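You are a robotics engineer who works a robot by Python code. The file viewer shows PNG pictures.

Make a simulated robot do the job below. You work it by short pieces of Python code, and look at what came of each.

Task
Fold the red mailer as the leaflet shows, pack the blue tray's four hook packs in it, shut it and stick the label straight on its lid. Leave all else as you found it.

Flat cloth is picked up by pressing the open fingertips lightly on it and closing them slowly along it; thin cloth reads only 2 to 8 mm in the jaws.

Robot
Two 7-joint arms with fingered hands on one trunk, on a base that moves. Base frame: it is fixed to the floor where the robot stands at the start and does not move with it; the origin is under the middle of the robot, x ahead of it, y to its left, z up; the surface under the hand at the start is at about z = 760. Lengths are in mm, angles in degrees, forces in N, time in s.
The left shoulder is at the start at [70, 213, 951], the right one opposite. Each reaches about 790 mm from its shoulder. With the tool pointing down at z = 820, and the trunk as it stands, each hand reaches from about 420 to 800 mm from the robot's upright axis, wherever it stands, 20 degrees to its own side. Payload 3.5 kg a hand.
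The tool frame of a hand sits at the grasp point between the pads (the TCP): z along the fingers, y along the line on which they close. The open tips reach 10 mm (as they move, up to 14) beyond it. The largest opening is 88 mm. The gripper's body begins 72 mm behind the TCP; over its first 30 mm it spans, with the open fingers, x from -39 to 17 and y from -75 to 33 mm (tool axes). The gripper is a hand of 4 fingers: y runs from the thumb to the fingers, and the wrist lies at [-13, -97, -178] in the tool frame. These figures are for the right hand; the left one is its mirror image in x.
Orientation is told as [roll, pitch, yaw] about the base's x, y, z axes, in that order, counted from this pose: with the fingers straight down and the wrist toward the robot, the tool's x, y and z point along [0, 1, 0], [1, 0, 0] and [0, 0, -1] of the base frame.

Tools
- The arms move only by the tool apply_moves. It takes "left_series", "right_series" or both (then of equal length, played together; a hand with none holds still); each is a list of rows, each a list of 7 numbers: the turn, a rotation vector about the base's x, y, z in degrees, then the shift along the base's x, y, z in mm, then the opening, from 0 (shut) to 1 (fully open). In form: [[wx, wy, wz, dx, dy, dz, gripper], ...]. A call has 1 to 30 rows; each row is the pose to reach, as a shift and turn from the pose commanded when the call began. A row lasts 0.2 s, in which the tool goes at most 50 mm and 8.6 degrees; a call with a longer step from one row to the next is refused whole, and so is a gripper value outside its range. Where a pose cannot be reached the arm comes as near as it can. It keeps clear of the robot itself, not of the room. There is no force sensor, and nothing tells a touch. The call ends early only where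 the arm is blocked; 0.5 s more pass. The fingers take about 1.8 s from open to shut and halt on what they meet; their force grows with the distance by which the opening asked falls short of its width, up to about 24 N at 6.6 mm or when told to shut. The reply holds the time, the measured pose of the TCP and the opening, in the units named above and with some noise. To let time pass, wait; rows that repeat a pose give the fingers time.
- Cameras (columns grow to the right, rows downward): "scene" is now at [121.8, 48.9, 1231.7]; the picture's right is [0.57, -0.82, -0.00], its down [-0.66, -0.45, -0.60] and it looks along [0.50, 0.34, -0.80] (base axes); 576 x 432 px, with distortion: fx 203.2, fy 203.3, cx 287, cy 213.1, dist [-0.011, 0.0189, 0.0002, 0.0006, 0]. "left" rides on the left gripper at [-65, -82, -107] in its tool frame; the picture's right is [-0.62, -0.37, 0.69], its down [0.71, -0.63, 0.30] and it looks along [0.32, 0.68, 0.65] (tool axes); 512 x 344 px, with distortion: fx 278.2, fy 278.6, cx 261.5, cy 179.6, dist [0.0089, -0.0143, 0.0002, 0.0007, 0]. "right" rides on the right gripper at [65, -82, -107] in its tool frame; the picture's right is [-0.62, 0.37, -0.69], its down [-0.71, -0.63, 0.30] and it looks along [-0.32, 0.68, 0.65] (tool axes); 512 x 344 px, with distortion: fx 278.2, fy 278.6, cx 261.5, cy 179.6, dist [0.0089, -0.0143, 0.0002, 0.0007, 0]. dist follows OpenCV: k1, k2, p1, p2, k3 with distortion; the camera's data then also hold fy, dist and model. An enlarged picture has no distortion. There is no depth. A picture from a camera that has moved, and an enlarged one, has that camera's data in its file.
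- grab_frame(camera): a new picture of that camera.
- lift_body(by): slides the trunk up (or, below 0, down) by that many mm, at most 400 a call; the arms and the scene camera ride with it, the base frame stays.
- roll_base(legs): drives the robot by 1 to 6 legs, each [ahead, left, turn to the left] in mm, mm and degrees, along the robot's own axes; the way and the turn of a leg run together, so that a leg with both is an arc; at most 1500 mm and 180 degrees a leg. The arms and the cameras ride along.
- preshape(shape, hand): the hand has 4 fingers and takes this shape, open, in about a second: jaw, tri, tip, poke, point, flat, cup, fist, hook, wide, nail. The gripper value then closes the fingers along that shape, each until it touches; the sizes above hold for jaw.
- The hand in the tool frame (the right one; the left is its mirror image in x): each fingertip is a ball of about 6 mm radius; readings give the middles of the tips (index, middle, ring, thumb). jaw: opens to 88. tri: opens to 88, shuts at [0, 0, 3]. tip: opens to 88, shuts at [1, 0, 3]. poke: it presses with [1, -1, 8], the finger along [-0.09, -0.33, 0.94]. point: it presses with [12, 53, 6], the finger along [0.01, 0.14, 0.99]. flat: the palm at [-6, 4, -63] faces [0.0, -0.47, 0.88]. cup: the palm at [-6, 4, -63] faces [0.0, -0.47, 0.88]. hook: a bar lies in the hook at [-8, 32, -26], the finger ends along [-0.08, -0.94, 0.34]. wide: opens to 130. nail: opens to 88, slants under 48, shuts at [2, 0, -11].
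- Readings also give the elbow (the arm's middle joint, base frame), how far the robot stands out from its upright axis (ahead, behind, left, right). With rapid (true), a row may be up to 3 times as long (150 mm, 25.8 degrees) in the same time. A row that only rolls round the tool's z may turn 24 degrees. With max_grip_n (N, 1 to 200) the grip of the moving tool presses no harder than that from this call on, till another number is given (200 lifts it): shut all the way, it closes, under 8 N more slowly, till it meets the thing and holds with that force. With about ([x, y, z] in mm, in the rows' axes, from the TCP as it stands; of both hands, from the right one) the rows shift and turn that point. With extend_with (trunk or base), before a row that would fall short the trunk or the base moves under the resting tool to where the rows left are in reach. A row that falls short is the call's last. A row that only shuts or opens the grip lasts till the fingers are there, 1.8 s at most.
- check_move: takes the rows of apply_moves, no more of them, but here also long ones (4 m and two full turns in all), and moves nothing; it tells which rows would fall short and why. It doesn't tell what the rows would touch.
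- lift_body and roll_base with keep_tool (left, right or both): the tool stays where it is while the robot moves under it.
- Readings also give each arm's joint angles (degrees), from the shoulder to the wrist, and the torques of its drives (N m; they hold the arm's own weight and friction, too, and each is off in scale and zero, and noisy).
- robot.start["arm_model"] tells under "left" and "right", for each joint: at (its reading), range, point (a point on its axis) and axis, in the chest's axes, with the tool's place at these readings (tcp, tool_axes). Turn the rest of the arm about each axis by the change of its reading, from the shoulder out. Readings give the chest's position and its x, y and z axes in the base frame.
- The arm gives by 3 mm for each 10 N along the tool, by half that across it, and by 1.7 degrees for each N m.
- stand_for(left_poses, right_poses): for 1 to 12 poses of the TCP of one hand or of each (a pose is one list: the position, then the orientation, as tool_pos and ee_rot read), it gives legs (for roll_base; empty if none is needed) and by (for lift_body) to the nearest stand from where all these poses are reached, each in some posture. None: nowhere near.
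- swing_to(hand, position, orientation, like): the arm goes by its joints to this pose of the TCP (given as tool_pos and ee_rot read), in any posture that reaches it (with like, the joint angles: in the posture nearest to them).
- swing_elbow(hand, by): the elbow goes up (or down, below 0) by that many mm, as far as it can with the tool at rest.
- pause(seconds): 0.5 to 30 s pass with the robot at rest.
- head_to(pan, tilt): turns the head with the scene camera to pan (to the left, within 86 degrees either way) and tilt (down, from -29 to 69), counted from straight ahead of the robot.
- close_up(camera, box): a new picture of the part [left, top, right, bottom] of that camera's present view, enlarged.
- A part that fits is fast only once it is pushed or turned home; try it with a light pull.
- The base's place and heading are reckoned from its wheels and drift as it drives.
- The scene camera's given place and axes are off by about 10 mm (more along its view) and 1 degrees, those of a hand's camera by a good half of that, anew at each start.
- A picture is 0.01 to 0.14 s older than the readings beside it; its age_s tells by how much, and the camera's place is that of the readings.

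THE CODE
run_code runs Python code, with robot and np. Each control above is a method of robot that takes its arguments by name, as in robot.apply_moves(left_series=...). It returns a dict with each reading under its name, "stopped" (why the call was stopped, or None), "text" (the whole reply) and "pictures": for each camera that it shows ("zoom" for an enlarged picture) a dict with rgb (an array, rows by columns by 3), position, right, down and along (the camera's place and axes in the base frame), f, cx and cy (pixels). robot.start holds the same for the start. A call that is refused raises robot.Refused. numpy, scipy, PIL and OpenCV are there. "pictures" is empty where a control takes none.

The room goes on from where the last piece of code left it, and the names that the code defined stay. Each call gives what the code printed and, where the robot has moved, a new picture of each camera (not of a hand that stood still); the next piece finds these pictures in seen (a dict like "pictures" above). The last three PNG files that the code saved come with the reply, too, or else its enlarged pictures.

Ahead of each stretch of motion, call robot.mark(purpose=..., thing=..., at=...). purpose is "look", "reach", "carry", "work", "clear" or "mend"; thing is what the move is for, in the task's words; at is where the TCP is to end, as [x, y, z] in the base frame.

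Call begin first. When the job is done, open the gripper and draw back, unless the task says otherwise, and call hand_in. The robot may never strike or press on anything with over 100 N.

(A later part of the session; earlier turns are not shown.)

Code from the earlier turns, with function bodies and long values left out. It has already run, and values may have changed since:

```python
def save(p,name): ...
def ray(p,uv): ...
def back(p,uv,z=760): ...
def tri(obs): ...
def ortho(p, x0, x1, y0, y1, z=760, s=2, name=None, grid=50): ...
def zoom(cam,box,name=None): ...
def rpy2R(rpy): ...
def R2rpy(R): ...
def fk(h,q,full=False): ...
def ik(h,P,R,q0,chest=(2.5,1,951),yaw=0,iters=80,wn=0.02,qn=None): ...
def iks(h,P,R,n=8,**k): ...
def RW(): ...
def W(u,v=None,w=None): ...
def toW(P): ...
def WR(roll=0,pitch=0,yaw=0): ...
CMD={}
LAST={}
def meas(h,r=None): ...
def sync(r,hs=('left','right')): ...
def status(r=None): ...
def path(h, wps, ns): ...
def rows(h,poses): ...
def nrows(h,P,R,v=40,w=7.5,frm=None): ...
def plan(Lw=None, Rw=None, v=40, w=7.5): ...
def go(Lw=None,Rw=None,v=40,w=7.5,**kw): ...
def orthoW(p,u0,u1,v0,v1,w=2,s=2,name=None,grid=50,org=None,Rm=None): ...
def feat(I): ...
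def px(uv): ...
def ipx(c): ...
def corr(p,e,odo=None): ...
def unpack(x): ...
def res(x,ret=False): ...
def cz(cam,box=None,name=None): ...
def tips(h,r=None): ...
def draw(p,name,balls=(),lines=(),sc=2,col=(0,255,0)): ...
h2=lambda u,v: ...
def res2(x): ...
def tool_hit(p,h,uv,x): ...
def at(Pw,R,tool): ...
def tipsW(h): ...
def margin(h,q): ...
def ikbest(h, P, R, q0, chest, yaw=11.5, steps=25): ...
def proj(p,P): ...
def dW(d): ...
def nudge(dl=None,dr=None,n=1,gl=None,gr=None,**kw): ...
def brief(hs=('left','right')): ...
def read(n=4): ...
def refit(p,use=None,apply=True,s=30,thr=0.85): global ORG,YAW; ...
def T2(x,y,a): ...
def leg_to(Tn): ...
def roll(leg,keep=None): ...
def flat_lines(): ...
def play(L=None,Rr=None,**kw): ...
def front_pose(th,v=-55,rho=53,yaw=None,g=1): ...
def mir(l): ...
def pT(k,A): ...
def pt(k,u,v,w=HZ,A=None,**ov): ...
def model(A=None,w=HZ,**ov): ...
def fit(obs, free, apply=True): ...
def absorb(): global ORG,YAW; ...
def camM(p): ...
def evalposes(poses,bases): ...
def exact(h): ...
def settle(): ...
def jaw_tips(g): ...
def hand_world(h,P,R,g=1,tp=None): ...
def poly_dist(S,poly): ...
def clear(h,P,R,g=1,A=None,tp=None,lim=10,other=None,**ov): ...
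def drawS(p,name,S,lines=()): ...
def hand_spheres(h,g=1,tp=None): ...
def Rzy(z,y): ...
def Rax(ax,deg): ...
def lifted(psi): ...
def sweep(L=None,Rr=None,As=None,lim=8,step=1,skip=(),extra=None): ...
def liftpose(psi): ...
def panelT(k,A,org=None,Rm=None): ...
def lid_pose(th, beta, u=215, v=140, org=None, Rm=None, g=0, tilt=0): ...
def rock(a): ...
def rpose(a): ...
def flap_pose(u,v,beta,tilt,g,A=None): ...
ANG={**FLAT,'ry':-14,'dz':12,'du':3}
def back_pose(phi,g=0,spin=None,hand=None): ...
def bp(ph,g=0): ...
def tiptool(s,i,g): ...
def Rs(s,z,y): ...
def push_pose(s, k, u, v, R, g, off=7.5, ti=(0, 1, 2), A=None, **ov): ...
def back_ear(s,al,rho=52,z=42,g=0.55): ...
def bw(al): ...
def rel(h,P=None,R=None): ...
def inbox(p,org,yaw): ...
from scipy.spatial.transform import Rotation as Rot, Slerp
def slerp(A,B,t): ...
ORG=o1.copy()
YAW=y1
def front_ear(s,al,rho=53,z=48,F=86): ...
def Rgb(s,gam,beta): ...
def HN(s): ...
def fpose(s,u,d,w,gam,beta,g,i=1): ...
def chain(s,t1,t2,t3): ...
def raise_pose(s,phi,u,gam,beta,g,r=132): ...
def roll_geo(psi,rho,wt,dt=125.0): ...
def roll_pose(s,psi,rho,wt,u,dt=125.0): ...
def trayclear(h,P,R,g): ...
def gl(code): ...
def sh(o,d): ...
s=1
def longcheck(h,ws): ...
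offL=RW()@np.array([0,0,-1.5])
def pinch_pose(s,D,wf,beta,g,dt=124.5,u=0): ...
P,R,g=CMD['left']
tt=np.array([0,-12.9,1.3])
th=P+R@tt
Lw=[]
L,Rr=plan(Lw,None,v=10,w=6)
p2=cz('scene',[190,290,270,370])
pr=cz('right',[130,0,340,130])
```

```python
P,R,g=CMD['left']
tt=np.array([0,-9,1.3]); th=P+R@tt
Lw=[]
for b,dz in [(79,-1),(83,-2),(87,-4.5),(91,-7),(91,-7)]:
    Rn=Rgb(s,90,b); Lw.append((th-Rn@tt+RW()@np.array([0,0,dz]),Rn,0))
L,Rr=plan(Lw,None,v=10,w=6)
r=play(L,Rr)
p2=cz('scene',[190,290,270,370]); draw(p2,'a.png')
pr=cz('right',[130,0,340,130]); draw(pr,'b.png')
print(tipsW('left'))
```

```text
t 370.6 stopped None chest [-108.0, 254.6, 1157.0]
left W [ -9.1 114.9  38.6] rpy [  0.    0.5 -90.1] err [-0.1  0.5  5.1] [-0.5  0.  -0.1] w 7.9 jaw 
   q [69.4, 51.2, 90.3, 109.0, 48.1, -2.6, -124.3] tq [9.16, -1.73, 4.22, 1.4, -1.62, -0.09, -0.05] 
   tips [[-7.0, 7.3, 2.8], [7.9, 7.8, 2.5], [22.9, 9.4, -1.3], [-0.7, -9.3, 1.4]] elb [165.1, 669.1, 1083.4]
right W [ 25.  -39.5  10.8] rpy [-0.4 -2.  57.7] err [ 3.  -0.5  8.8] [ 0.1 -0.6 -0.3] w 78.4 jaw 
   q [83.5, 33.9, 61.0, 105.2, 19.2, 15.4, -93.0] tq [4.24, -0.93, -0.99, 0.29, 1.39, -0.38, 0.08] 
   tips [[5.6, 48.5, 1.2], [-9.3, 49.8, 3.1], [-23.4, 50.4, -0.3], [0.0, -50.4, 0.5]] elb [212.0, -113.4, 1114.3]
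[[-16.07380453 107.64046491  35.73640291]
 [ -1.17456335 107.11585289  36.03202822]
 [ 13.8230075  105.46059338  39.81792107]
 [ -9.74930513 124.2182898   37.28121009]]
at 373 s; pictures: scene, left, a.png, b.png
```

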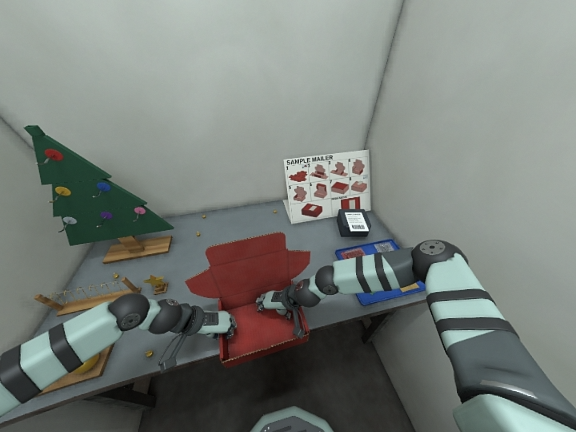

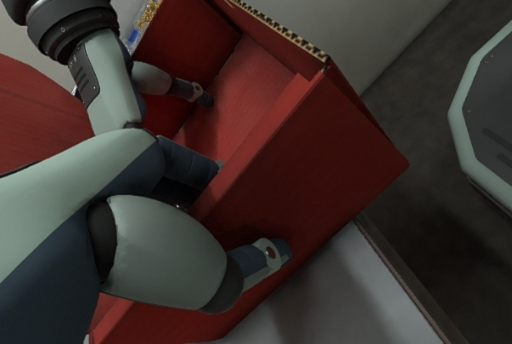

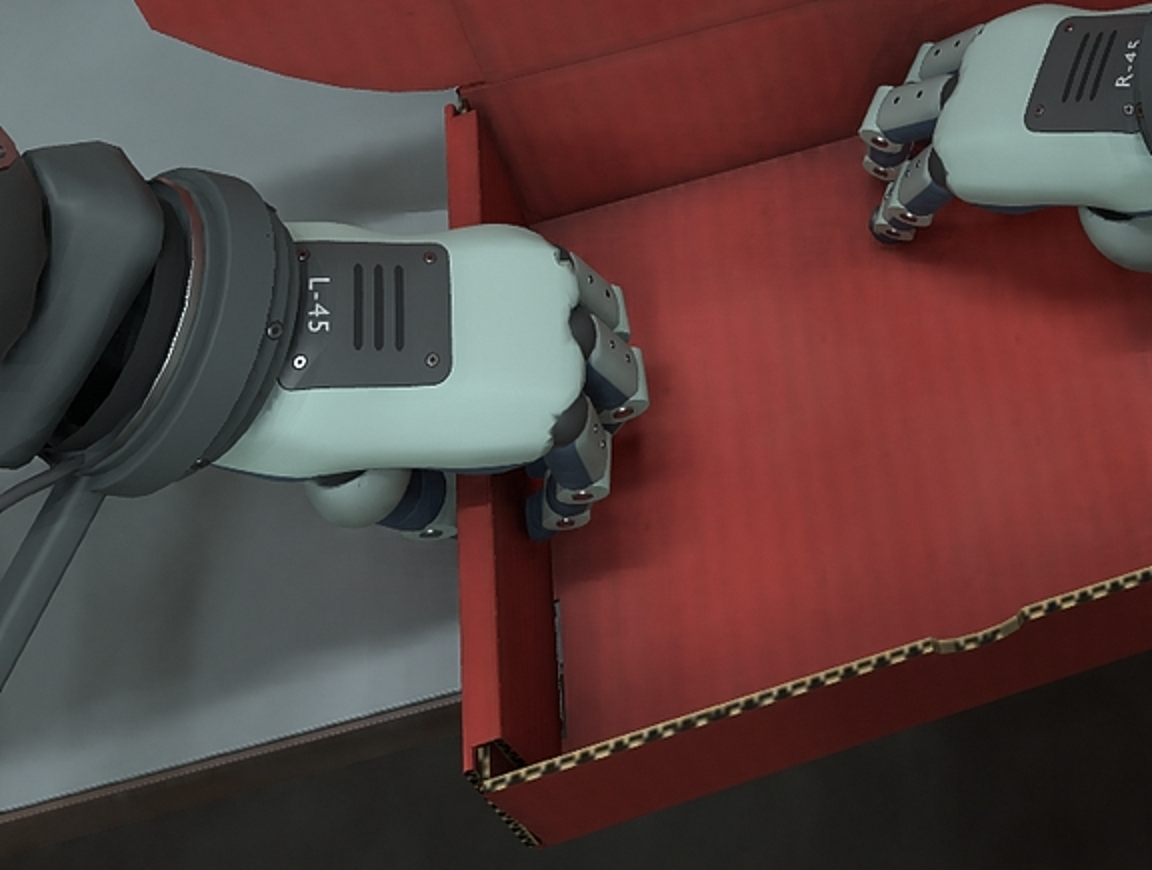

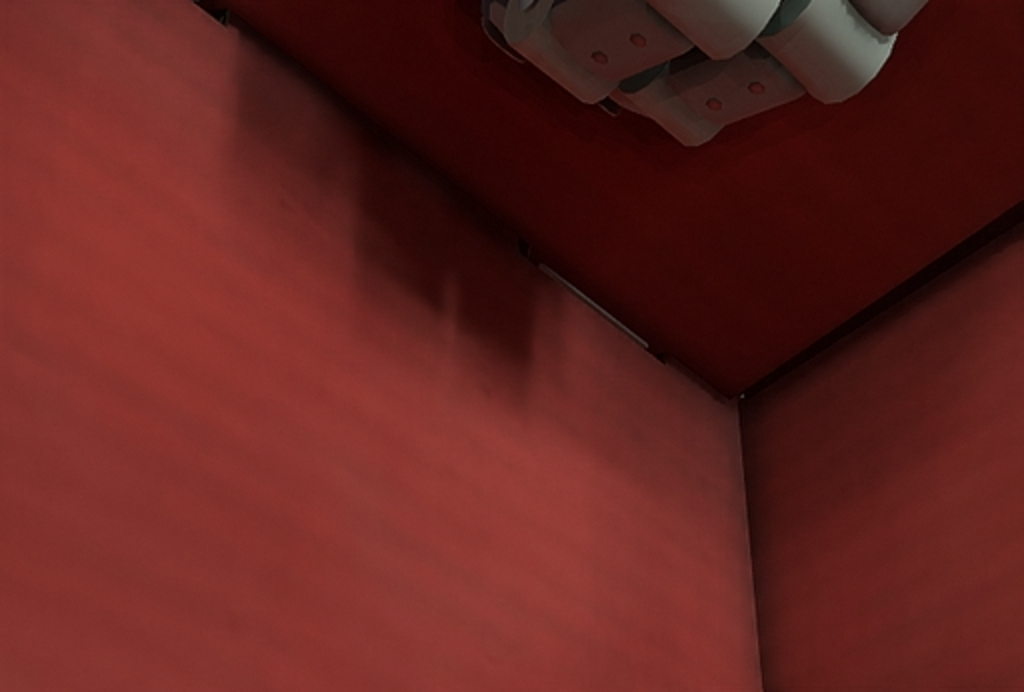

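```python
ANG.update(chain(1,88.5,90,91.5))
print(LAST['r']['text'][:1500])
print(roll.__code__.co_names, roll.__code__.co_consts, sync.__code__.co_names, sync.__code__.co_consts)
```

```text
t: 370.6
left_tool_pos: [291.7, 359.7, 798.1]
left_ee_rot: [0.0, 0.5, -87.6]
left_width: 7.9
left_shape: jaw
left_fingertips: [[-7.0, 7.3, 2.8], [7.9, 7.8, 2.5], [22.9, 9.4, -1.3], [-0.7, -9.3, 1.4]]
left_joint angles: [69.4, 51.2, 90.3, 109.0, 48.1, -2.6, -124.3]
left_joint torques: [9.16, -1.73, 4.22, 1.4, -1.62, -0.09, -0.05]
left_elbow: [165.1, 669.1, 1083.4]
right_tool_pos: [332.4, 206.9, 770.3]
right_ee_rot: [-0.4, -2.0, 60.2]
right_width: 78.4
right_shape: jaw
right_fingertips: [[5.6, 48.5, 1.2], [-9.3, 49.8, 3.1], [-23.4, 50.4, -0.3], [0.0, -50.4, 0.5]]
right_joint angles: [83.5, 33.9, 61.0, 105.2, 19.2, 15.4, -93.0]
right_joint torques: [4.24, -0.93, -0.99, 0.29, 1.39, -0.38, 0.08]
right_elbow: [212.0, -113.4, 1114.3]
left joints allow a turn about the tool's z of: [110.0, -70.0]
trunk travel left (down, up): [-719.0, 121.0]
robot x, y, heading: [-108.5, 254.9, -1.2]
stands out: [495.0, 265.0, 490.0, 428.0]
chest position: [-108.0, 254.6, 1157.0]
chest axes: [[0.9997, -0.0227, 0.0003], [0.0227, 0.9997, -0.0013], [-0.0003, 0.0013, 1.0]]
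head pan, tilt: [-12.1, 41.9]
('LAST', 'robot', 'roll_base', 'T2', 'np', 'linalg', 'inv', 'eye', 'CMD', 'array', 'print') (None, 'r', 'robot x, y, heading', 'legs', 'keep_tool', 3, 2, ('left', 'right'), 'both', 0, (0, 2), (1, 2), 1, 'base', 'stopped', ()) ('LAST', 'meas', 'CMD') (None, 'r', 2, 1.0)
at 373 s; pictures: none, as the robot has not moved
```

```python
P,R,g=CMD['left']; PR_,RR_,_=CMD['right']
L,Rr=plan([(P+np.array([0,0,2.5]),R,0),(P+np.array([0,0,4.5]),R,0)],[(W(22,-38,10),RR_,1),(W(18,-36,19),RR_,1)],v=20)
robot.mark(purpose='carry',thing='red mailer',at=[float(P[0]+108),float(P[1]-2),float(P[2]+4)])
r=play(L,Rr,quiet=True)
b0=np.array(LAST['r']['robot x, y, heading'])
r=roll([108,0,0]); status()
b1=np.array(LAST['r']['robot x, y, heading']); print(b0,b1)
ORG=ORG+np.r_[b1[:2]-b0[:2],0]
p2=cz('scene',[180,225,340,385]); draw(p2,'a.png',lines=model())
```

```text
base [-1.1, 247.3, -1.2] stopped None
t 377.6 stopped None chest [3.7, 249.9, 1156.8]
left W [ 98.2 106.   38.4] rpy [ -0.1   0.6 -90.2] err [0.2 3.7 0.4] [-0.4  0.1 -0.2] w 7.9 jaw 
   q [69.6, 51.3, 90.1, 109.9, 48.2, -2.3, -123.7] tq [10.31, 1.51, 4.74, 0.34, -0.52, 0.21, -0.07] 
   tips [[-4.0, 10.6, 2.9], [10.5, 10.7, 2.8], [22.9, 9.8, -0.8], [-0.6, -5.7, 0.5]] elb [271.6, 667.8, 1086.4]
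right W [125.8 -44.1  17.5] rpy [ 0.  -1.5 57.7] err [ 0.8  4.  -1.5] [-0.1  0.1 -0.3] w 80.8 jaw 
   q [84.8, 34.4, 60.8, 107.8, 20.4, 16.4, -91.4] tq [11.5, 0.61, 5.54, 0.89, -0.83, -0.02, 0.02] 
   tips [[5.6, 48.5, 1.2], [-10.2, 50.0, 3.3], [-23.4, 50.4, -0.3], [0.9, -50.3, 0.0]] elb [320.2, -115.4, 1121.5]
[-108.5  254.7   -1.2] [ -1.1 247.3  -1.2]
at 379 s; pictures: scene, right, left, a.png
```

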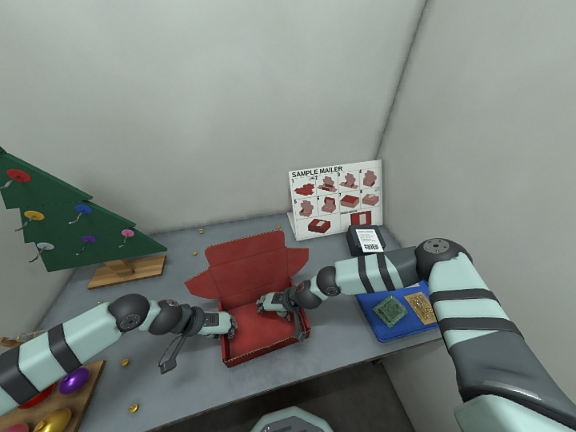

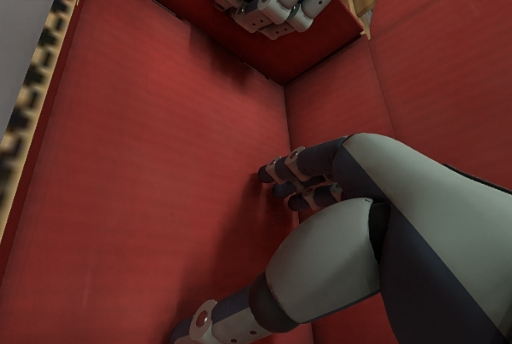

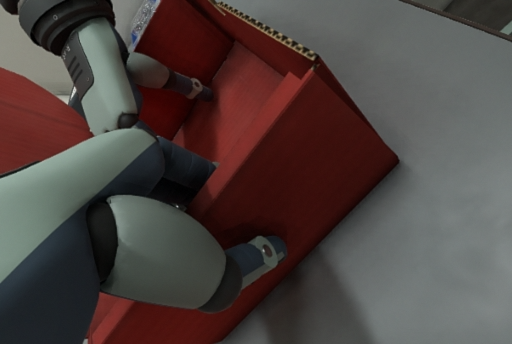

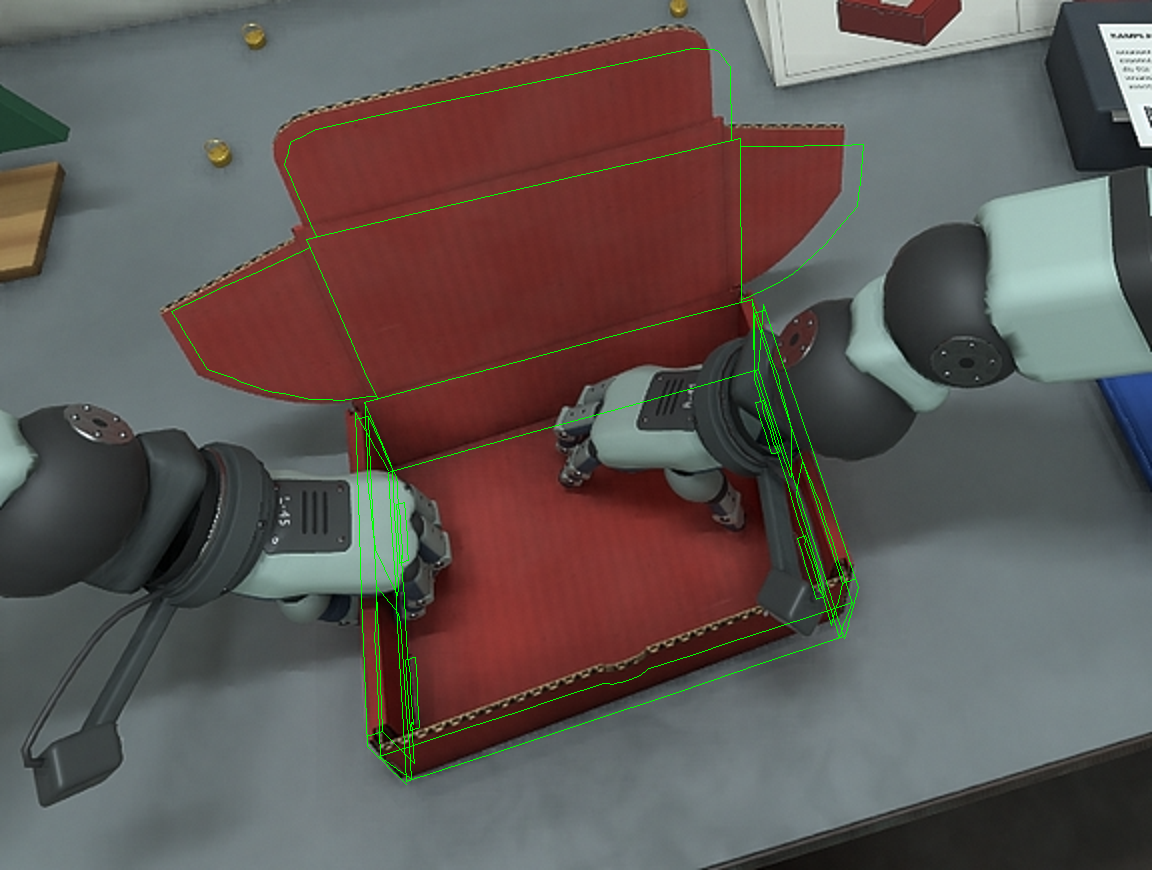

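```python
obs=[(p2,(162,312),'LL',(282,177.5)),(p2,(844,127),'LR',(282,-177.5)),(p2,(722,119),'lid',(312,-107.5)),(p2,(294,230),'lid',(312,107.5)),(p2,(377,748),'F',(-158,114.5)),(p2,(846,575),'F',(-158,-114.5)),(p2,(403,780),'floor',(-80,118)),(p2,(388,468),'floor',(77.5,109,3)),(p2,(358,403),'B',(158,114.5)),(p2,(744,289),'B',(158,-114.5))]
fit(obs,['du','dv','rz','lid']); absorb(); print(ORG,YAW)
draw(p2,'a.png',lines=model())
print(tipsW('left'),tipsW('right'))
```

```text
{'du': 6.5, 'dv': 2.8, 'rz': 1.9, 'lid': 1.3} res mm [-1.4 -1.9 -0.1 -0.4 -0.1  1.1 -0.2  1.   1.7  1.  -0.2  2.9  1.5 -0.8
  3.9 -0.1 -2.5 -1.6 -3.2 -1.2]
[419.46941996 240.92443964 759.5       ] 4.428847137317497
[[-15.75615547 105.38560882  35.39614344]
 [ -1.2697543  104.7462668   35.46978476]
 [ 11.15998578 105.14729689  39.0573656 ]
 [-11.74979229 121.52195825  37.96076449]] [[ 33.80592761   8.07164954  17.5699932 ]
 [ 47.74370964   0.46937552  15.50997824]
 [ 58.82935078  -6.70293009  19.11921539]
 [-17.88172219 -76.25766884  16.1832995 ]]
at 379 s; pictures: a.png
```

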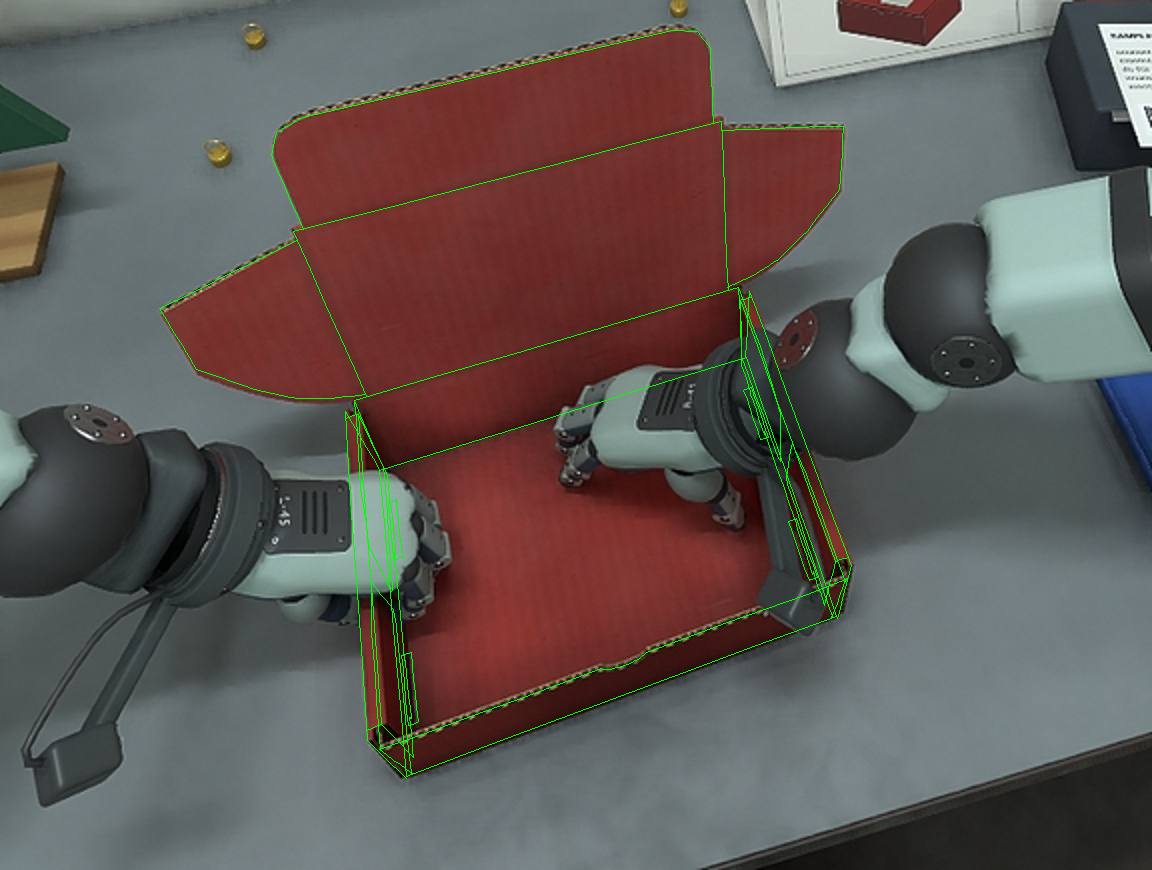

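```python
LID0=3.0; ANG['lid']=LID0
def flap_push(s,th,a=60,r=52,g=0.55):
    k='LL' if s>0 else 'LR'
    dl=float(np.interp(th,[0,20,37,60,80,100],[0,12,18,14,8,4]))
    R=back_ear(s,min(max(th,0),66))[1]
    o=push_pose(s,k,158+a,s*(107.5+r),R,g,**{k:th,'lid':LID0+dl})
    return (o[0],o[1],g),{k:th,'lid':LID0+dl}
hR=(W(14,-36,2),WR(0,-1.6,58),1)
for th in [-5,0,20,37,60,80,90,102]:
    o,A_=flap_push(1,th); print(th,np.round(toW(o[0])),clear('left',*o,lim=15,**A_),'R',clear('right',W(15,-36,11),hR[1],1,lim=15,**A_))
def tuck_pose(s,th,dl,beta,v,r=60,g=0.0):
    P=pt('T',312+r,v,0,T=th,lid=LID0+dl); R=Rgb(s,0,beta)
    return (P-R@np.array([0,0,3.]),R,g),{'T':th,'lid':LID0+dl}
TUCK=[(0,0,76),(8,6,68),(20,6,60),(35,2,53),(50,-3,47),(65,-8,42),(80,-13,38),(98,-18,35)]
for th,dl,b in TUCK:
    o,A_=tuck_pose(1,th,dl,b,45); print(th,np.round(toW(o[0])),'abs',round(th+dl-1.5),'hand',90-b,clear('left',*o,lim=15,LL=60,other=hand_world('right',*hR),**A_))
```

```text
-5 [ 69. 158. 149.] {'LL:tip': 0, 'LL:finger': 3} R {'floor:tip': 0, 'B:tip': 11, 'B:finger': 13, 'table:tip': 3}
0 [ 65. 159. 150.] {'LL:tip': 0, 'LL:finger': 5} R {'floor:tip': 0, 'B:tip': 11, 'B:finger': 13, 'table:tip': 3}
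20 [ 34. 158. 147.] {'LL:tip': 0} R {'floor:tip': 0, 'B:tip': 11, 'B:finger': 13, 'table:tip': 3}
37 [ 15. 153. 140.] {'LL:tip': 0} R {'floor:tip': 0, 'B:tip': 11, 'B:finger': 13, 'table:tip': 3}
60 [  4. 143. 140.] {'LL:tip': 0} R {'floor:tip': 0, 'B:tip': 11, 'B:finger': 13, 'table:tip': 3}
80 [ -0. 129. 144.] {'LL:tip': 0} R {'floor:tip': 0, 'B:tip': 11, 'B:finger': 13, 'table:tip': 3}
90 [ -1. 120. 145.] {'LL:tip': 0} R {'floor:tip': 0, 'B:tip': 11, 'B:finger': 13, 'table:tip': 3}
102 [ -1. 109. 147.] {'LL:tip': 0} R {'floor:tip': 0, 'B:tip': 11, 'B:finger': 13, 'table:tip': 3}
0 [-342. -170. -462.] abs -2 hand 14 {}
8 [-373. -168. -464.] abs 12 hand 22 {}
20 [-385. -167. -468.] abs 24 hand 30 {}
35 [-385. -167. -473.] abs 36 hand 37 {}
50 [-380. -167. -480.] abs 46 hand 43 {}
65 [-374. -168. -490.] abs 56 hand 48 {}
80 [-366. -168. -502.] abs 66 hand 52 {}
98 [-358. -169. -519.] abs 78 hand 55 {}
at 379 s; pictures: none, as the robot has not moved
```

```python
def tuck_pose(s,th,dl,beta,v,r=60,g=0.0):
    P=W(*pt('T',312+r,v,T=th,lid=LID0+dl)); R=Rgb(s,0,beta)
    return (P-R@np.array([0,0,3.]),R,g),{'T':th,'lid':LID0+dl}
for th,dl,b in TUCK:
    o,A_=tuck_pose(1,th,dl,b,45); print(th,np.round(toW(o[0])),'abs',round(th+dl-1.5),'hand',90-b,clear('left',*o,lim=15,LL=60,other=hand_world('right',*hR),**A_))
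s=1
f0=flap_push(s,-7)[0]; Pc,Rc,_=CMD['left']
Lw=[(Pc+RW()@np.array([0,0,2.]),Rc,0.2),(W(-11,112,70),Rc,0.42),(W(-8,120,108),slerp(Rc,f0[1],0.1),0.55),(W(10,175,140),slerp(Rc,f0[1],0.55),0.55),(W(45,205,152),slerp(Rc,f0[1],0.9),0.55),(W(74,196,151),f0[1],0.55),f0]
Rw=[(W(14,-36,9),hR[1],1),hR,hR,hR,hR,hR,hR]
L,Rr=plan(Lw,Rw,v=40); sweep(L,Rr,lim=15); 
longcheck('left',Lw+[flap_push(s,t)[0] for t in [10,20,37,50,60,70,80,90,102]]+[(W(-10,150,200),slerp(f0[1],tuck_pose(1,0,0,76,45)[0][1],0.2),0.4),(W(30,110,300),slerp(f0[1],tuck_pose(1,0,0,76,45)[0][1],0.6),0.4),tuck_pose(1,0,0,76,45,r=100)[0]]+[tuck_pose(1,*a,45)[0] for a in TUCK])
```

```text
0 [ 90.  45. 297.] abs -2 hand 14 {'T:tip': -3}
8 [ 59.  45. 295.] abs 12 hand 22 {'T:tip': -2}
20 [ 47.  45. 291.] abs 24 hand 30 {'T:tip': -2}
35 [ 47.  45. 285.] abs 36 hand 37 {'T:tip': -2}
50 [ 52.  45. 278.] abs 46 hand 43 {'T:tip': -2}
65 [ 59.  45. 268.] abs 56 hand 48 {'T:tip': -2, 'T:finger': 15}
80 [ 67.  45. 256.] abs 66 hand 52 {'T:tip': -2, 'T:finger': 14}
98 [ 75.  45. 239.] abs 78 hand 55 {'T:tip': -2, 'T:finger': 13}
20 rows; closest (mm,row): {'l FL:tip': (6, 0), 'l BL:tip': (10, 0), 'l SL:tip': (2, 0), 'l SL:finger': (11, 0), 'l PL:finger': (14, 0), 'l IL:tip': (7, 0), 'r floor:tip': (-7, 1), 'r B:tip': (12, 0), 'r B:finger': (14, 0), 'r table:tip': (-6, 1), 'l PL:tip': (14, 1), 'r F:cam': (13, 1), 'l LL:tip': (6, 19), 'l LL:finger': (10, 19)}
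left hand would fall short: row 18, 19, 23, 24, 25, 26, 27 (row 18: joint 4 at its end (1 is at the shoulder); short by 105.0 mm and 27.0 degrees; another posture of the arm reaches the last pose; with extend_with the robot looks for a place from which the rows are in reach)
left fingertips at the last pose, as now bent (base frame): [[500.0, 292.0, 1006.0], [499.0, 306.0, 1006.0], [494.0, 319.0, 1009.0], [488.0, 295.0, 995.0]]
at 381 s; pictures: scene
```

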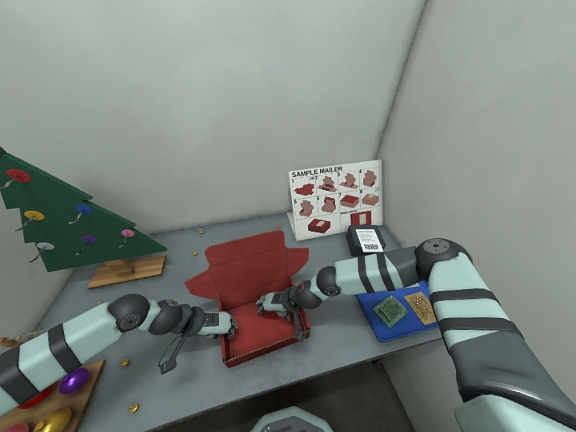

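```python
def lidF(dl):
    d=np.radians(dl); b=np.radians(ANG['B'])
    H=np.array([79+79*np.cos(b),0,1.5+79*np.sin(b)])
    return H,np.array([-np.sin(d),0,np.cos(d)]),np.array([-np.cos(d),0,-np.sin(d)])
def lp(dl,a,r,v):
    H,A_,R_=lidF(dl); return H+a*A_+r*R_+np.array([0,v,0])
def lidang(dl): return dl+90-ANG['B']
def two_tip(s,F,T,zdes):
    y=F-T; D=np.linalg.norm(y); y=y/D
    z=zdes-y*(zdes@y); z/=np.linalg.norm(z); x=np.cross(y,z); R=np.c_[x,y,z]
    g=float(np.clip((D-12.5)/86.5,0,1)); t=np.array(jaw_tips(g),float)
    mid=np.array([0,(t[0,1]+t[3,1])/2,(t[0,2]+t[3,2])/2])
    return (W(*((F+T)/2-R@mid)),RW()@R,g)
def cornerT(s,dl,kap,thS=95,thT=97,aF=108,rF=42,rT=42,dT=62):
    ts,tt=np.radians(thS),np.radians(thT)
    F=lp(dl,aF,rF*np.sin(ts)-7.5*np.cos(ts),s*(107.5+rF*np.cos(ts)+7.5*np.sin(ts)))
    T=lp(dl,154+rT*np.cos(tt)+7.5*np.sin(tt),rT*np.sin(tt)-7.5*np.cos(tt),s*dT)
    H,A_,R_=lidF(dl); k=np.radians(kap)
    return two_tip(s,F,T,-A_*np.cos(k)-R_*np.sin(k)),{'lid':lidang(dl),'LL':thS,'LR':thS,'T':thT}
o_save=(ORG.copy(),YAW)
def rowsof(h,ws): return [list(np.r_[np.degrees(Rot.from_matrix(R@CMD[h][1].T).as_rotvec()),P-CMD[h][0],g]) for P,R,g in ws]
for X in [470,510]:
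    ORG=np.array([X,243,759.5]); YAW=0
    seq=[(0,20,58,58),(0,20,80,80),(0,20,95,97),(20,15,95,97),(40,5,95,97),(55,-5,95,97),(67,-12,95,97)]
    for dl,kap,a_,b_ in seq:
        oR,A_=cornerT(-1,dl,kap,a_,b_); oL,_=cornerT(1,dl,kap,a_,b_)
        if X==470: print(dl,np.round(toW(oR[0])),np.round(R2rpy(oR[1])),round(oR[2],2),'wrist',np.round(toW(oR[0]+oR[1]@np.array([-13,-97,-178]))),clear('right',*oR,lim=12,other=hand_world('left',*oL),**A_))
    pre=[(W(0,170,260),back_ear(1,0)[1],0.5)]
    print(X,robot.check_move(left_series=rowsof('left',pre+[cornerT(1,*a)[0] for a in seq]),right_series=rowsof('right',[(W(0,-170,260),back_ear(-1,0)[1],0.5)]+[cornerT(-1,*a)[0] for a in seq]))['text'][:700])
    longcheck('left',[flap_push(1,t)[0] for t in [-5,37,70,102]]+[tuck_pose(1,0,0,76,20,r=100)[0]]+[tuck_pose(1,*a,20)[0] for a in TUCK])
ORG,YAW=o_save
```

```text
0 [  53. -100.  226.] [ 27.  45. -90.] 1.0 wrist [ -40. -140.  402.] {'LR:tip': -8, 'LR:finger': -2, 'T:tip': -2, 'T:finger': 2, 'T:palm': 8}
0 [ 44. -94. 220.] [ 27.  45. -90.] 0.84 wrist [ -49. -134.  396.] {'LR:tip': -6, 'LR:finger': 9, 'T:tip': 0}
0 [ 41. -89. 214.] [ 27.  44. -90.] 0.65 wrist [ -51. -127.  391.] {'LR:tip': -4, 'T:tip': 0}
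20 [ -2. -89. 191.] [ 48.  41. -71.] 0.65 wrist [-135. -134.  338.] {'LR:tip': -2, 'T:tip': 0}
40 [-34. -89. 155.] [ 57.  32. -58.] 0.65 wrist [-184. -143.  281.] {'LR:tip': 0, 'T:tip': 0}
55 [-49. -89. 123.] [ 56.  24. -51.] 0.65 wrist [-204. -145.  242.] {'FR:tip': 4, 'LR:tip': -1, 'T:tip': 0, 'SR:tip': 3, 'PR:tip': 2, 'IR:tip': 2}
67 [-55. -89.  94.] [ 56.  16. -48.] 0.65 wrist [-217. -142.  205.] {'FR:tip': -6, 'LR:tip': -2, 'T:tip': 0, 'SR:tip': -6, 'SR:finger': 12, 'PR:tip': -6, 'PR:finger': 12, 'IR:tip': -7}
470 left hand would fall short: row 2, 3, 4, 5, 8 (row 2: the arm would meet the robot's body; short by 20.0 mm and 58.0 degrees; another posture of the arm reaches the last pose; with extend_with the robot looks for a place from which the rows are in reach)
right hand would fall short: row 8 (row 8: the arm would meet the robot's body; short by 5.0 mm and 2.0 degrees; another posture of the arm reaches the last pose; with extend_with the robot looks for a place from which the rows are in reach)
left fingertips at the last pose, as now bent (base frame): [[426.0, 341.0, 854.0], [418.0, 343.0, 843.0], [409.0, 349.0, 834.0], [412.0, 332.0, 857.0]]
right fingertips at the last pose, as now bent (ba
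left hand would fall short: row 11, 12, 13 (row 11: the arm would meet the robot's body; short by 15.0 mm and 7.0 degrees; another posture of the arm reaches the last pose; with extend_with the robot looks for a place from which the rows are in reach)
left fingertips at the last pose, as now bent (base frame): [[554.0, 263.0, 1006.0], [554.0, 277.0, 1006.0], [550.0, 290.0, 1009.0], [542.0, 267.0, 995.0]]
510 left hand would fall short: row 2, 3, 4, 5 (row 2: the arm would meet the robot's body; short by 18.0 mm and 54.0 degrees; another posture of the arm reaches the last pose; with extend_with the robot looks for a place from which the rows are in reach)
left fingertips at the last pose, as now bent (base frame): [[466.0, 341.0, 854.0], [458.0, 343.0, 843.0], [449.0, 349.0, 834.0], [452.0, 332.0, 857.0]]
right fingertips at the last pose, as now bent (base frame): [[492.0, 125.0, 843.0], [484.0, 122.0, 829.0], [475.0, 117.0, 820.0], [424.0, 194.0, 866.0]]
left hand would fall short: row 12, 13 (row 12: the arm would meet the robot's body; short by 13.0 mm and 4.0 degrees; another posture of the arm reaches the last pose; with extend_with the robot looks for a place from which the rows are in reach)
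left fingertips at the last pose, as now bent (base frame): [[594.0, 263.0, 1006.0], [594.0, 277.0, 1006.0], [590.0, 290.0, 1009.0], [582.0, 267.0, 995.0]]
at 385 s; pictures: scene
```

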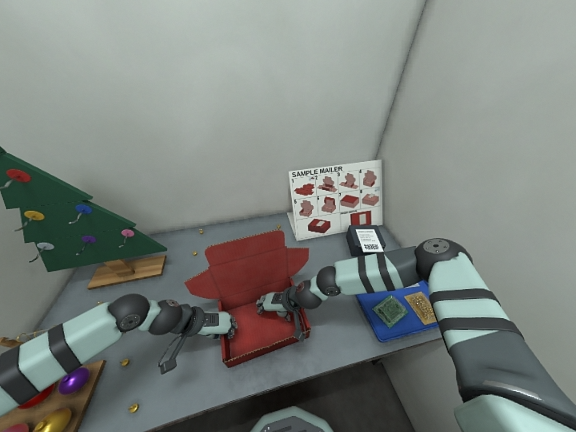

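```python
o0,y0=ORG.copy(),YAW; o1,y1=np.array([505,243,759.5]),0.5
pLb=toW(CMD['left'][0]); pRb=toW(CMD['right'][0]); RLw=CMD['left'][1]; RRb=RW().T@CMD['right'][1]
print(pLb,pRb)
Lw=[];Rw=[]
for t in [0.12,0.35,0.65,0.88,1]:
    o=o0+(o1-o0)*t; y=y0+(y1-y0)*t; Z=Rax(np.array([0,0,1.]),y)
    Lw.append((inbox(pLb,o,y),Rax(np.array([0,0,1.]),(y1-y0)*t*0.8)@RLw,0))
    Rw.append((inbox(pRb+np.array([12*min(1,t*4),0,-2*t]),o,y),Z@RRb,1))
L,Rr=plan(Lw,Rw,v=40)
robot.mark(purpose='carry',thing='red mailer',at=[float(x) for x in Lw[-1][0]])
r=play(L,Rr)
ORG=o1.copy(); YAW=y1
p2=cz('scene',[180,195,330,345]); draw(p2,'a.png',lines=model())
```

```text
[-11.66291841 112.08701151  38.04869608] [ 10.21978551 -39.12073779  19.        ]
t 388.0 stopped None chest [6.1, 251.3, 1157.8]
left W [ 82.4 110.7  39.6] rpy [ -0.2   0.7 -95.2] err [0.9 2.7 1.6] [-0.3  0.2 -0.1] w 7.3 jaw 
   q [75.6, 38.9, 88.4, 82.7, 52.8, -16.6, -135.0] tq [14.84, 0.14, 5.88, 0.91, -0.56, -0.29, 0.08] 
   tips [[-6.5, 10.5, 3.2], [9.9, 8.5, 3.6], [22.3, 8.7, -2.0], [-1.3, -6.3, 0.4]] elb [320.1, 618.0, 1095.4]
right W [105.9 -40.8  15.8] rpy [-0.1 -1.4 52.1] err [ 1.   4.3 -1.2] [-0.2  0.  -0.1] w 80.8 jaw 
   q [84.6, 26.1, 63.4, 85.9, 22.2, 4.1, -90.1] tq [13.54, 0.72, 5.86, -0.38, -0.89, -0.07, 0.03] 
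   tips [[5.6, 48.5, 1.2], [-10.2, 50.0, 3.3], [-23.4, 50.4, -0.3], [0.9, -50.3, 0.0]] elb [338.6, -79.6, 1118.0]
at 389 s; pictures: scene, right, left, a.png
```

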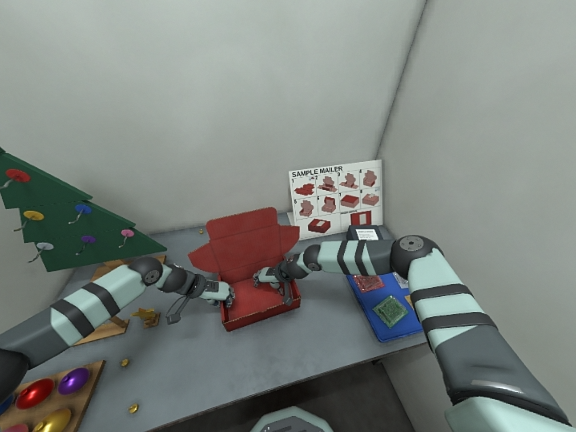

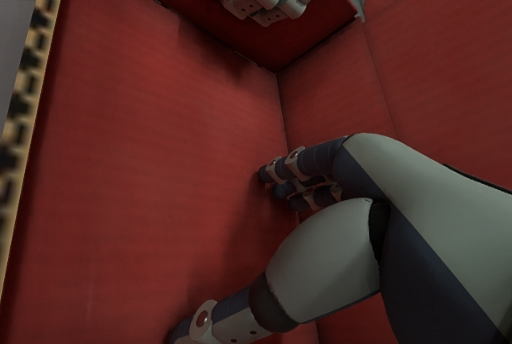

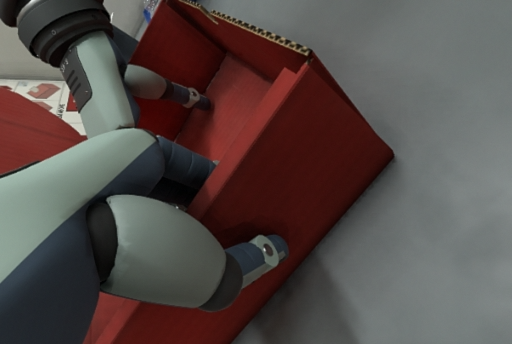

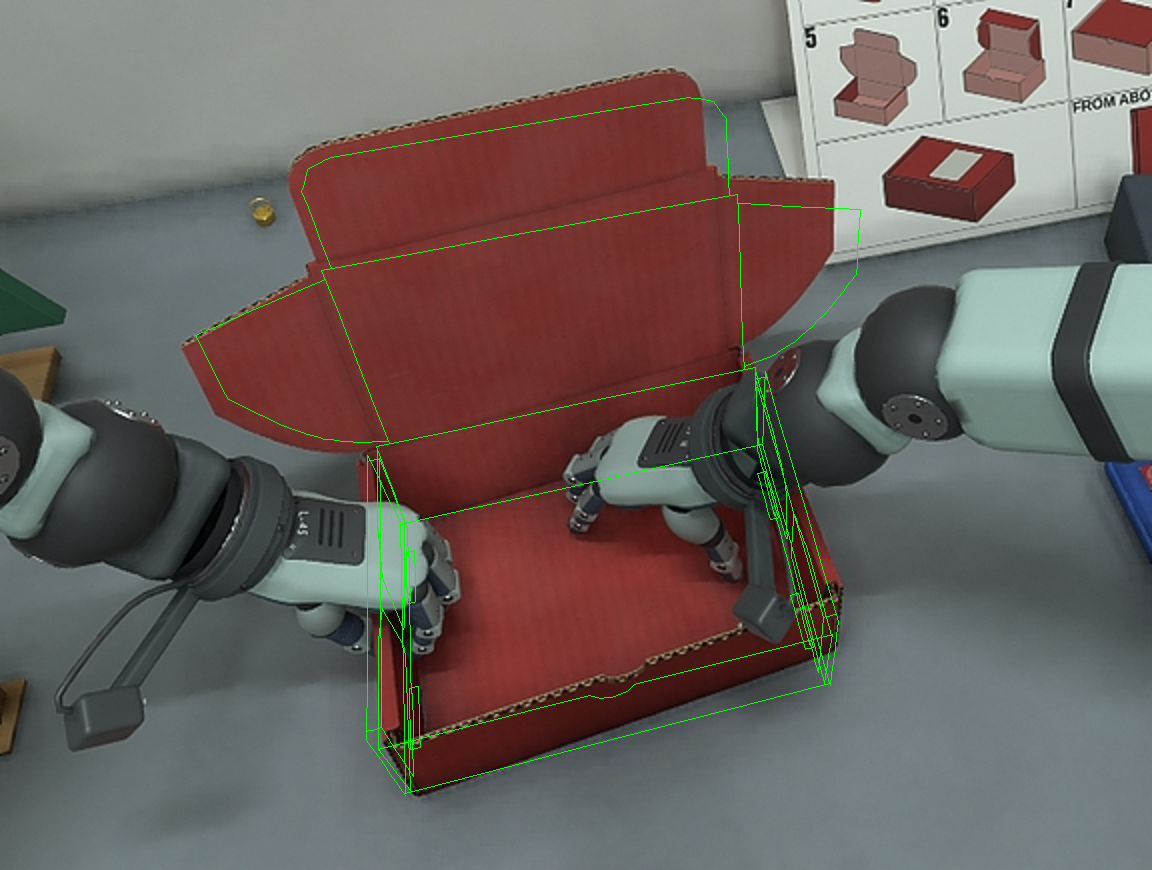

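```python
obs=[(p2,(183,345),'LL',(282,177.5)),(p2,(834,181),'LR',(282,-177.5)),(p2,(716,168),'lid',(312,-107.5)),(p2,(307,266),'lid',(312,107.5)),(p2,(397,745),'F',(-158,114.5)),(p2,(836,595),'F',(-158,-114.5)),(p2,(418,794),'floor',(-80,118)),(p2,(369,453),'B',(158,114.5)),(p2,(741,348),'B',(158,-114.5))]
fit(obs,['du','dv','rz','lid']); absorb(); print(ORG,YAW)
print(tipsW('left'),tipsW('right'))
print(clear('right',*meas('right')[:2],1,lim=25))
```

```text
{'du': 8.4, 'dv': -1.1, 'rz': 4.8, 'lid': 1.4} res mm [-0.5 -1.2  0.4 -0.9  0.1  0.6  1.2  0.9 -0.4  0.9  0.4  1.4  1.5  0.1
 -1.3 -1.4 -1.5 -0.8]
[513.36889522 241.97867838 759.5       ] 5.296306049954655
[[-17.08574539 107.38845367  36.29466734]
 [ -0.56700117 107.64102888  35.86189122]
 [ 11.75378835 106.05572519  41.41571493]
 [-10.12504844 123.50513162  39.2815369 ]] [[ 37.70267523   6.51466058  15.77554976]
 [ 50.99096571  -2.1789857   13.74039605]
 [ 61.46893241 -10.20287459  17.37212026]
 [-20.53939299 -73.43142696  14.56949111]]
{'floor:tip': 5, 'B:tip': 12, 'B:finger': 15, 'table:tip': 8}
at 389 s; pictures: none, as the robot has not moved
```

```python
LID0=ANG['lid']=2.0
s=1
hR=(W(14,-39,2),WR(0,-1.6,53),1)
f0=flap_push(s,-7)[0]; Pc,Rc,_=CMD['left']
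Lw=[(Pc,Rc,0.0),(Pc+RW()@np.array([0,-1,1.]),Rc,0.22),(W(-11,112,70),Rc,0.42),(W(-8,120,108),slerp(Rc,f0[1],0.1),0.55),(W(10,175,140),slerp(Rc,f0[1],0.55),0.55),(W(45,205,152),slerp(Rc,f0[1],0.9),0.55),(W(74,196,151),f0[1],0.55),f0]
Rw=[(W(14,-39,8),hR[1],1)]+[hR]*7
L,Rr=plan(Lw,Rw,v=40); sweep(L,Rr,lim=12)
robot.mark(purpose='reach',thing='left side flap of the lid',at=[float(x) for x in f0[0]])
r=play(L,Rr)
p2=cz('scene',[180,195,330,345]); draw(p2,'a.png',lines=model())
p3=cz('scene',[210,270,270,330]); draw(p3,'b.png')
```

```text
21 rows; closest (mm,row): {'l FL:tip': (-2, 0), 'l FL:finger': (12, 0), 'l BL:tip': (1, 0), 'l SL:tip': (-4, 0), 'l SL:finger': (7, 0), 'l PL:finger': (12, 0), 'l IL:tip': (-4, 0), 'l IL:finger': (11, 0), 'r floor:tip': (-7, 1), 'r B:tip': (9, 1), 'r table:tip': (-6, 1), 'r B:finger': (12, 1), 'l LL:tip': (6, 20), 'l LL:finger': (9, 20)}
t 395.5 stopped None chest [2.5, 252.4, 1156.4]
left W [ 73.4 158.3 150.1] rpy [-65.2  -0.2   0. ] err [1.6 1.  1. ] [-0.2 -0.2  0. ] w 47.8 jaw 
   q [43.5, 59.8, 120.7, 96.0, 14.8, -6.0, -42.1] tq [10.95, 4.63, 5.94, 2.03, -1.14, -0.34, 0.02] 
   tips [[-5.3, 30.5, 2.6], [9.2, 31.5, 3.9], [23.1, 30.8, -0.3], [-0.2, -30.9, 3.5]] elb [207.7, 700.4, 1043.1]
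right W [ 15.4 -32.   11.1] rpy [-0.1 -2.2 52.7] err [1.4 7.  9.1] [ 0.4 -0.4 -0.3] w 78.3 jaw 
   q [83.7, 24.8, 62.9, 82.6, 20.7, 1.3, -91.9] tq [7.77, 0.67, -0.06, -1.72, 1.17, 0.4, -0.19] 
   tips [[5.6, 48.5, 1.2], [-9.1, 49.2, 2.8], [-22.4, 50.7, 0.2], [-0.9, -50.8, 0.2]] elb [340.3, -69.2, 1112.3]
at 397 s; pictures: scene, right, left, a.png, b.png
```

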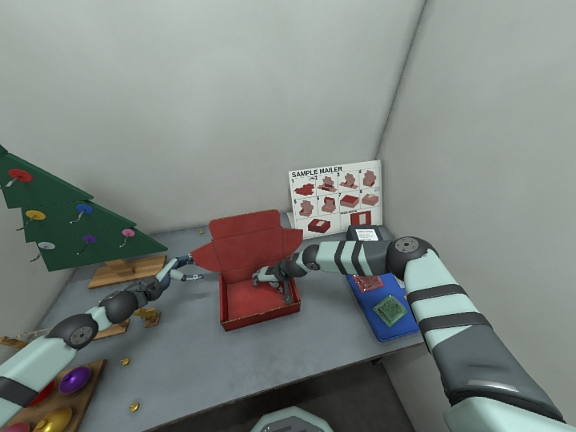

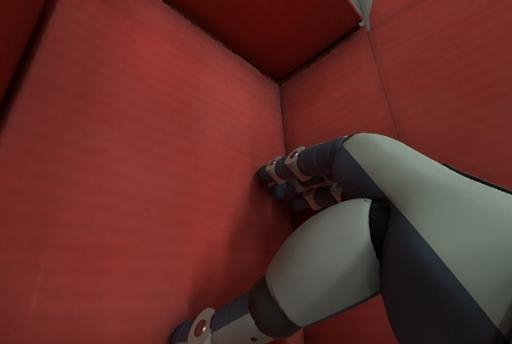

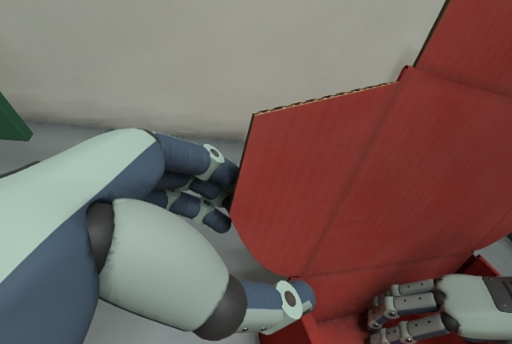

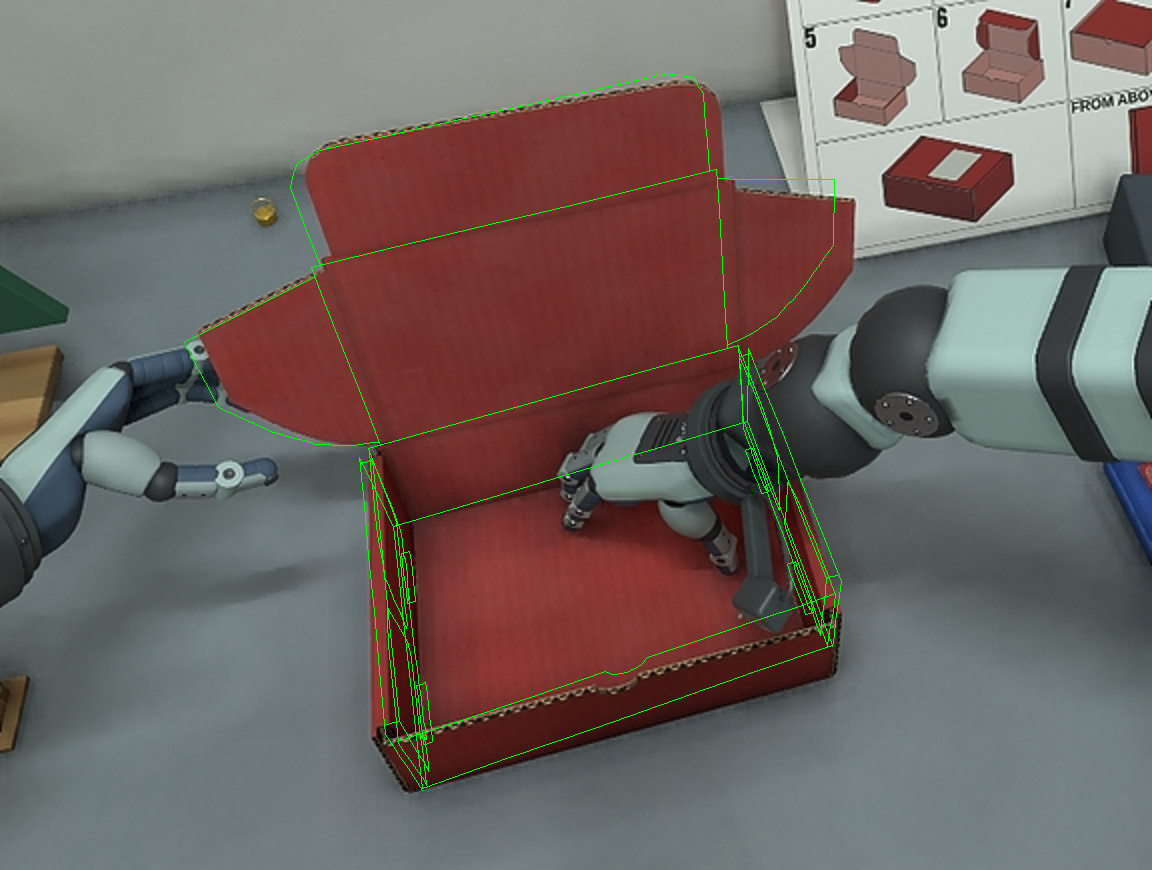

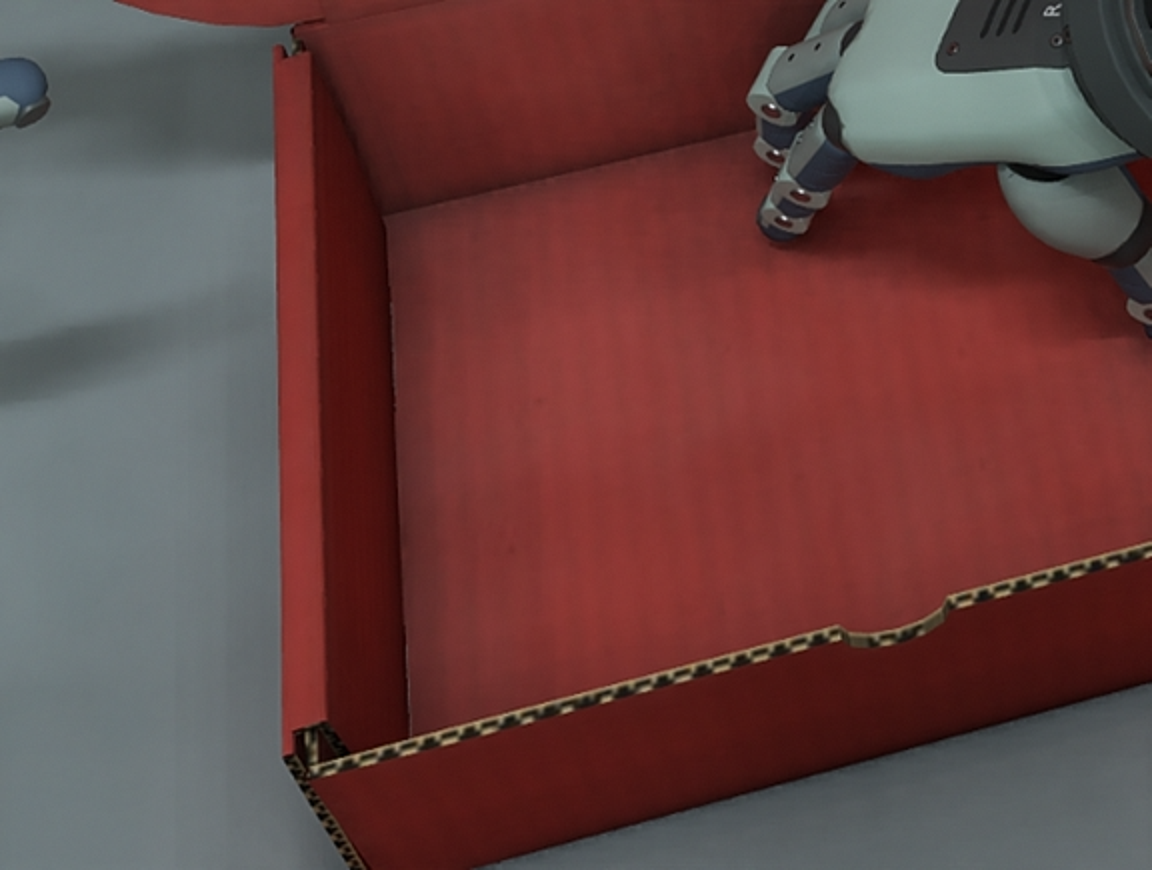

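```python
obs=[(p2,(198,334),'LL',(282,177.5)),(p2,(854,201),'LR',(282,-177.5)),(p2,(733,181),'lid',(312,-107.5)),(p2,(324,259),'lid',(312,107.5)),(p2,(386,741),'F',(-158,114.5)),(p2,(834,623),'F',(-158,-114.5)),(p2,(410,791),'floor',(-80,118)),(p2,(834,674),'floor',(-80,-118)),(p2,(379,449),'B',(158,114.5)),(p2,(412,521),'floor',(77.5,109,3))]
fit(obs,['du','dv','rz','lid','B']); absorb(); print(ORG,YAW)
draw(p2,'a.png',lines=model())
print(tipsW('left'),tipsW('right'))
```

```text
{'du': -6.4, 'dv': 0.4, 'rz': -3.8, 'lid': -2.7, 'B': 88.2} res mm [-0.4 -2.   0.4 -1.2  0.2  0.9 -0.3  1.6 -0.6  1.3  0.2 -0.4  0.4 -0.1
 -0.8 -0.2 -0.8  0.5  1.7 -0.6]
[506.93868029 241.77046981 759.5       ] 1.4888848797748344
[[ 99.84104312 160.34185608 153.92708742]
 [100.56075005 165.30260789 140.22260044]
 [ 99.25916535 174.88032444 129.36381492]
 [ 38.50675274 157.58122209 148.70561992]] [[ 46.06483239  12.64272861  11.75292843]
 [ 58.74614277   5.1638721   10.20661908]
 [ 70.60593604  -1.00613829  12.88547618]
 [ -3.28799153 -73.72967105   8.95161666]]
at 397 s; pictures: a.png
```

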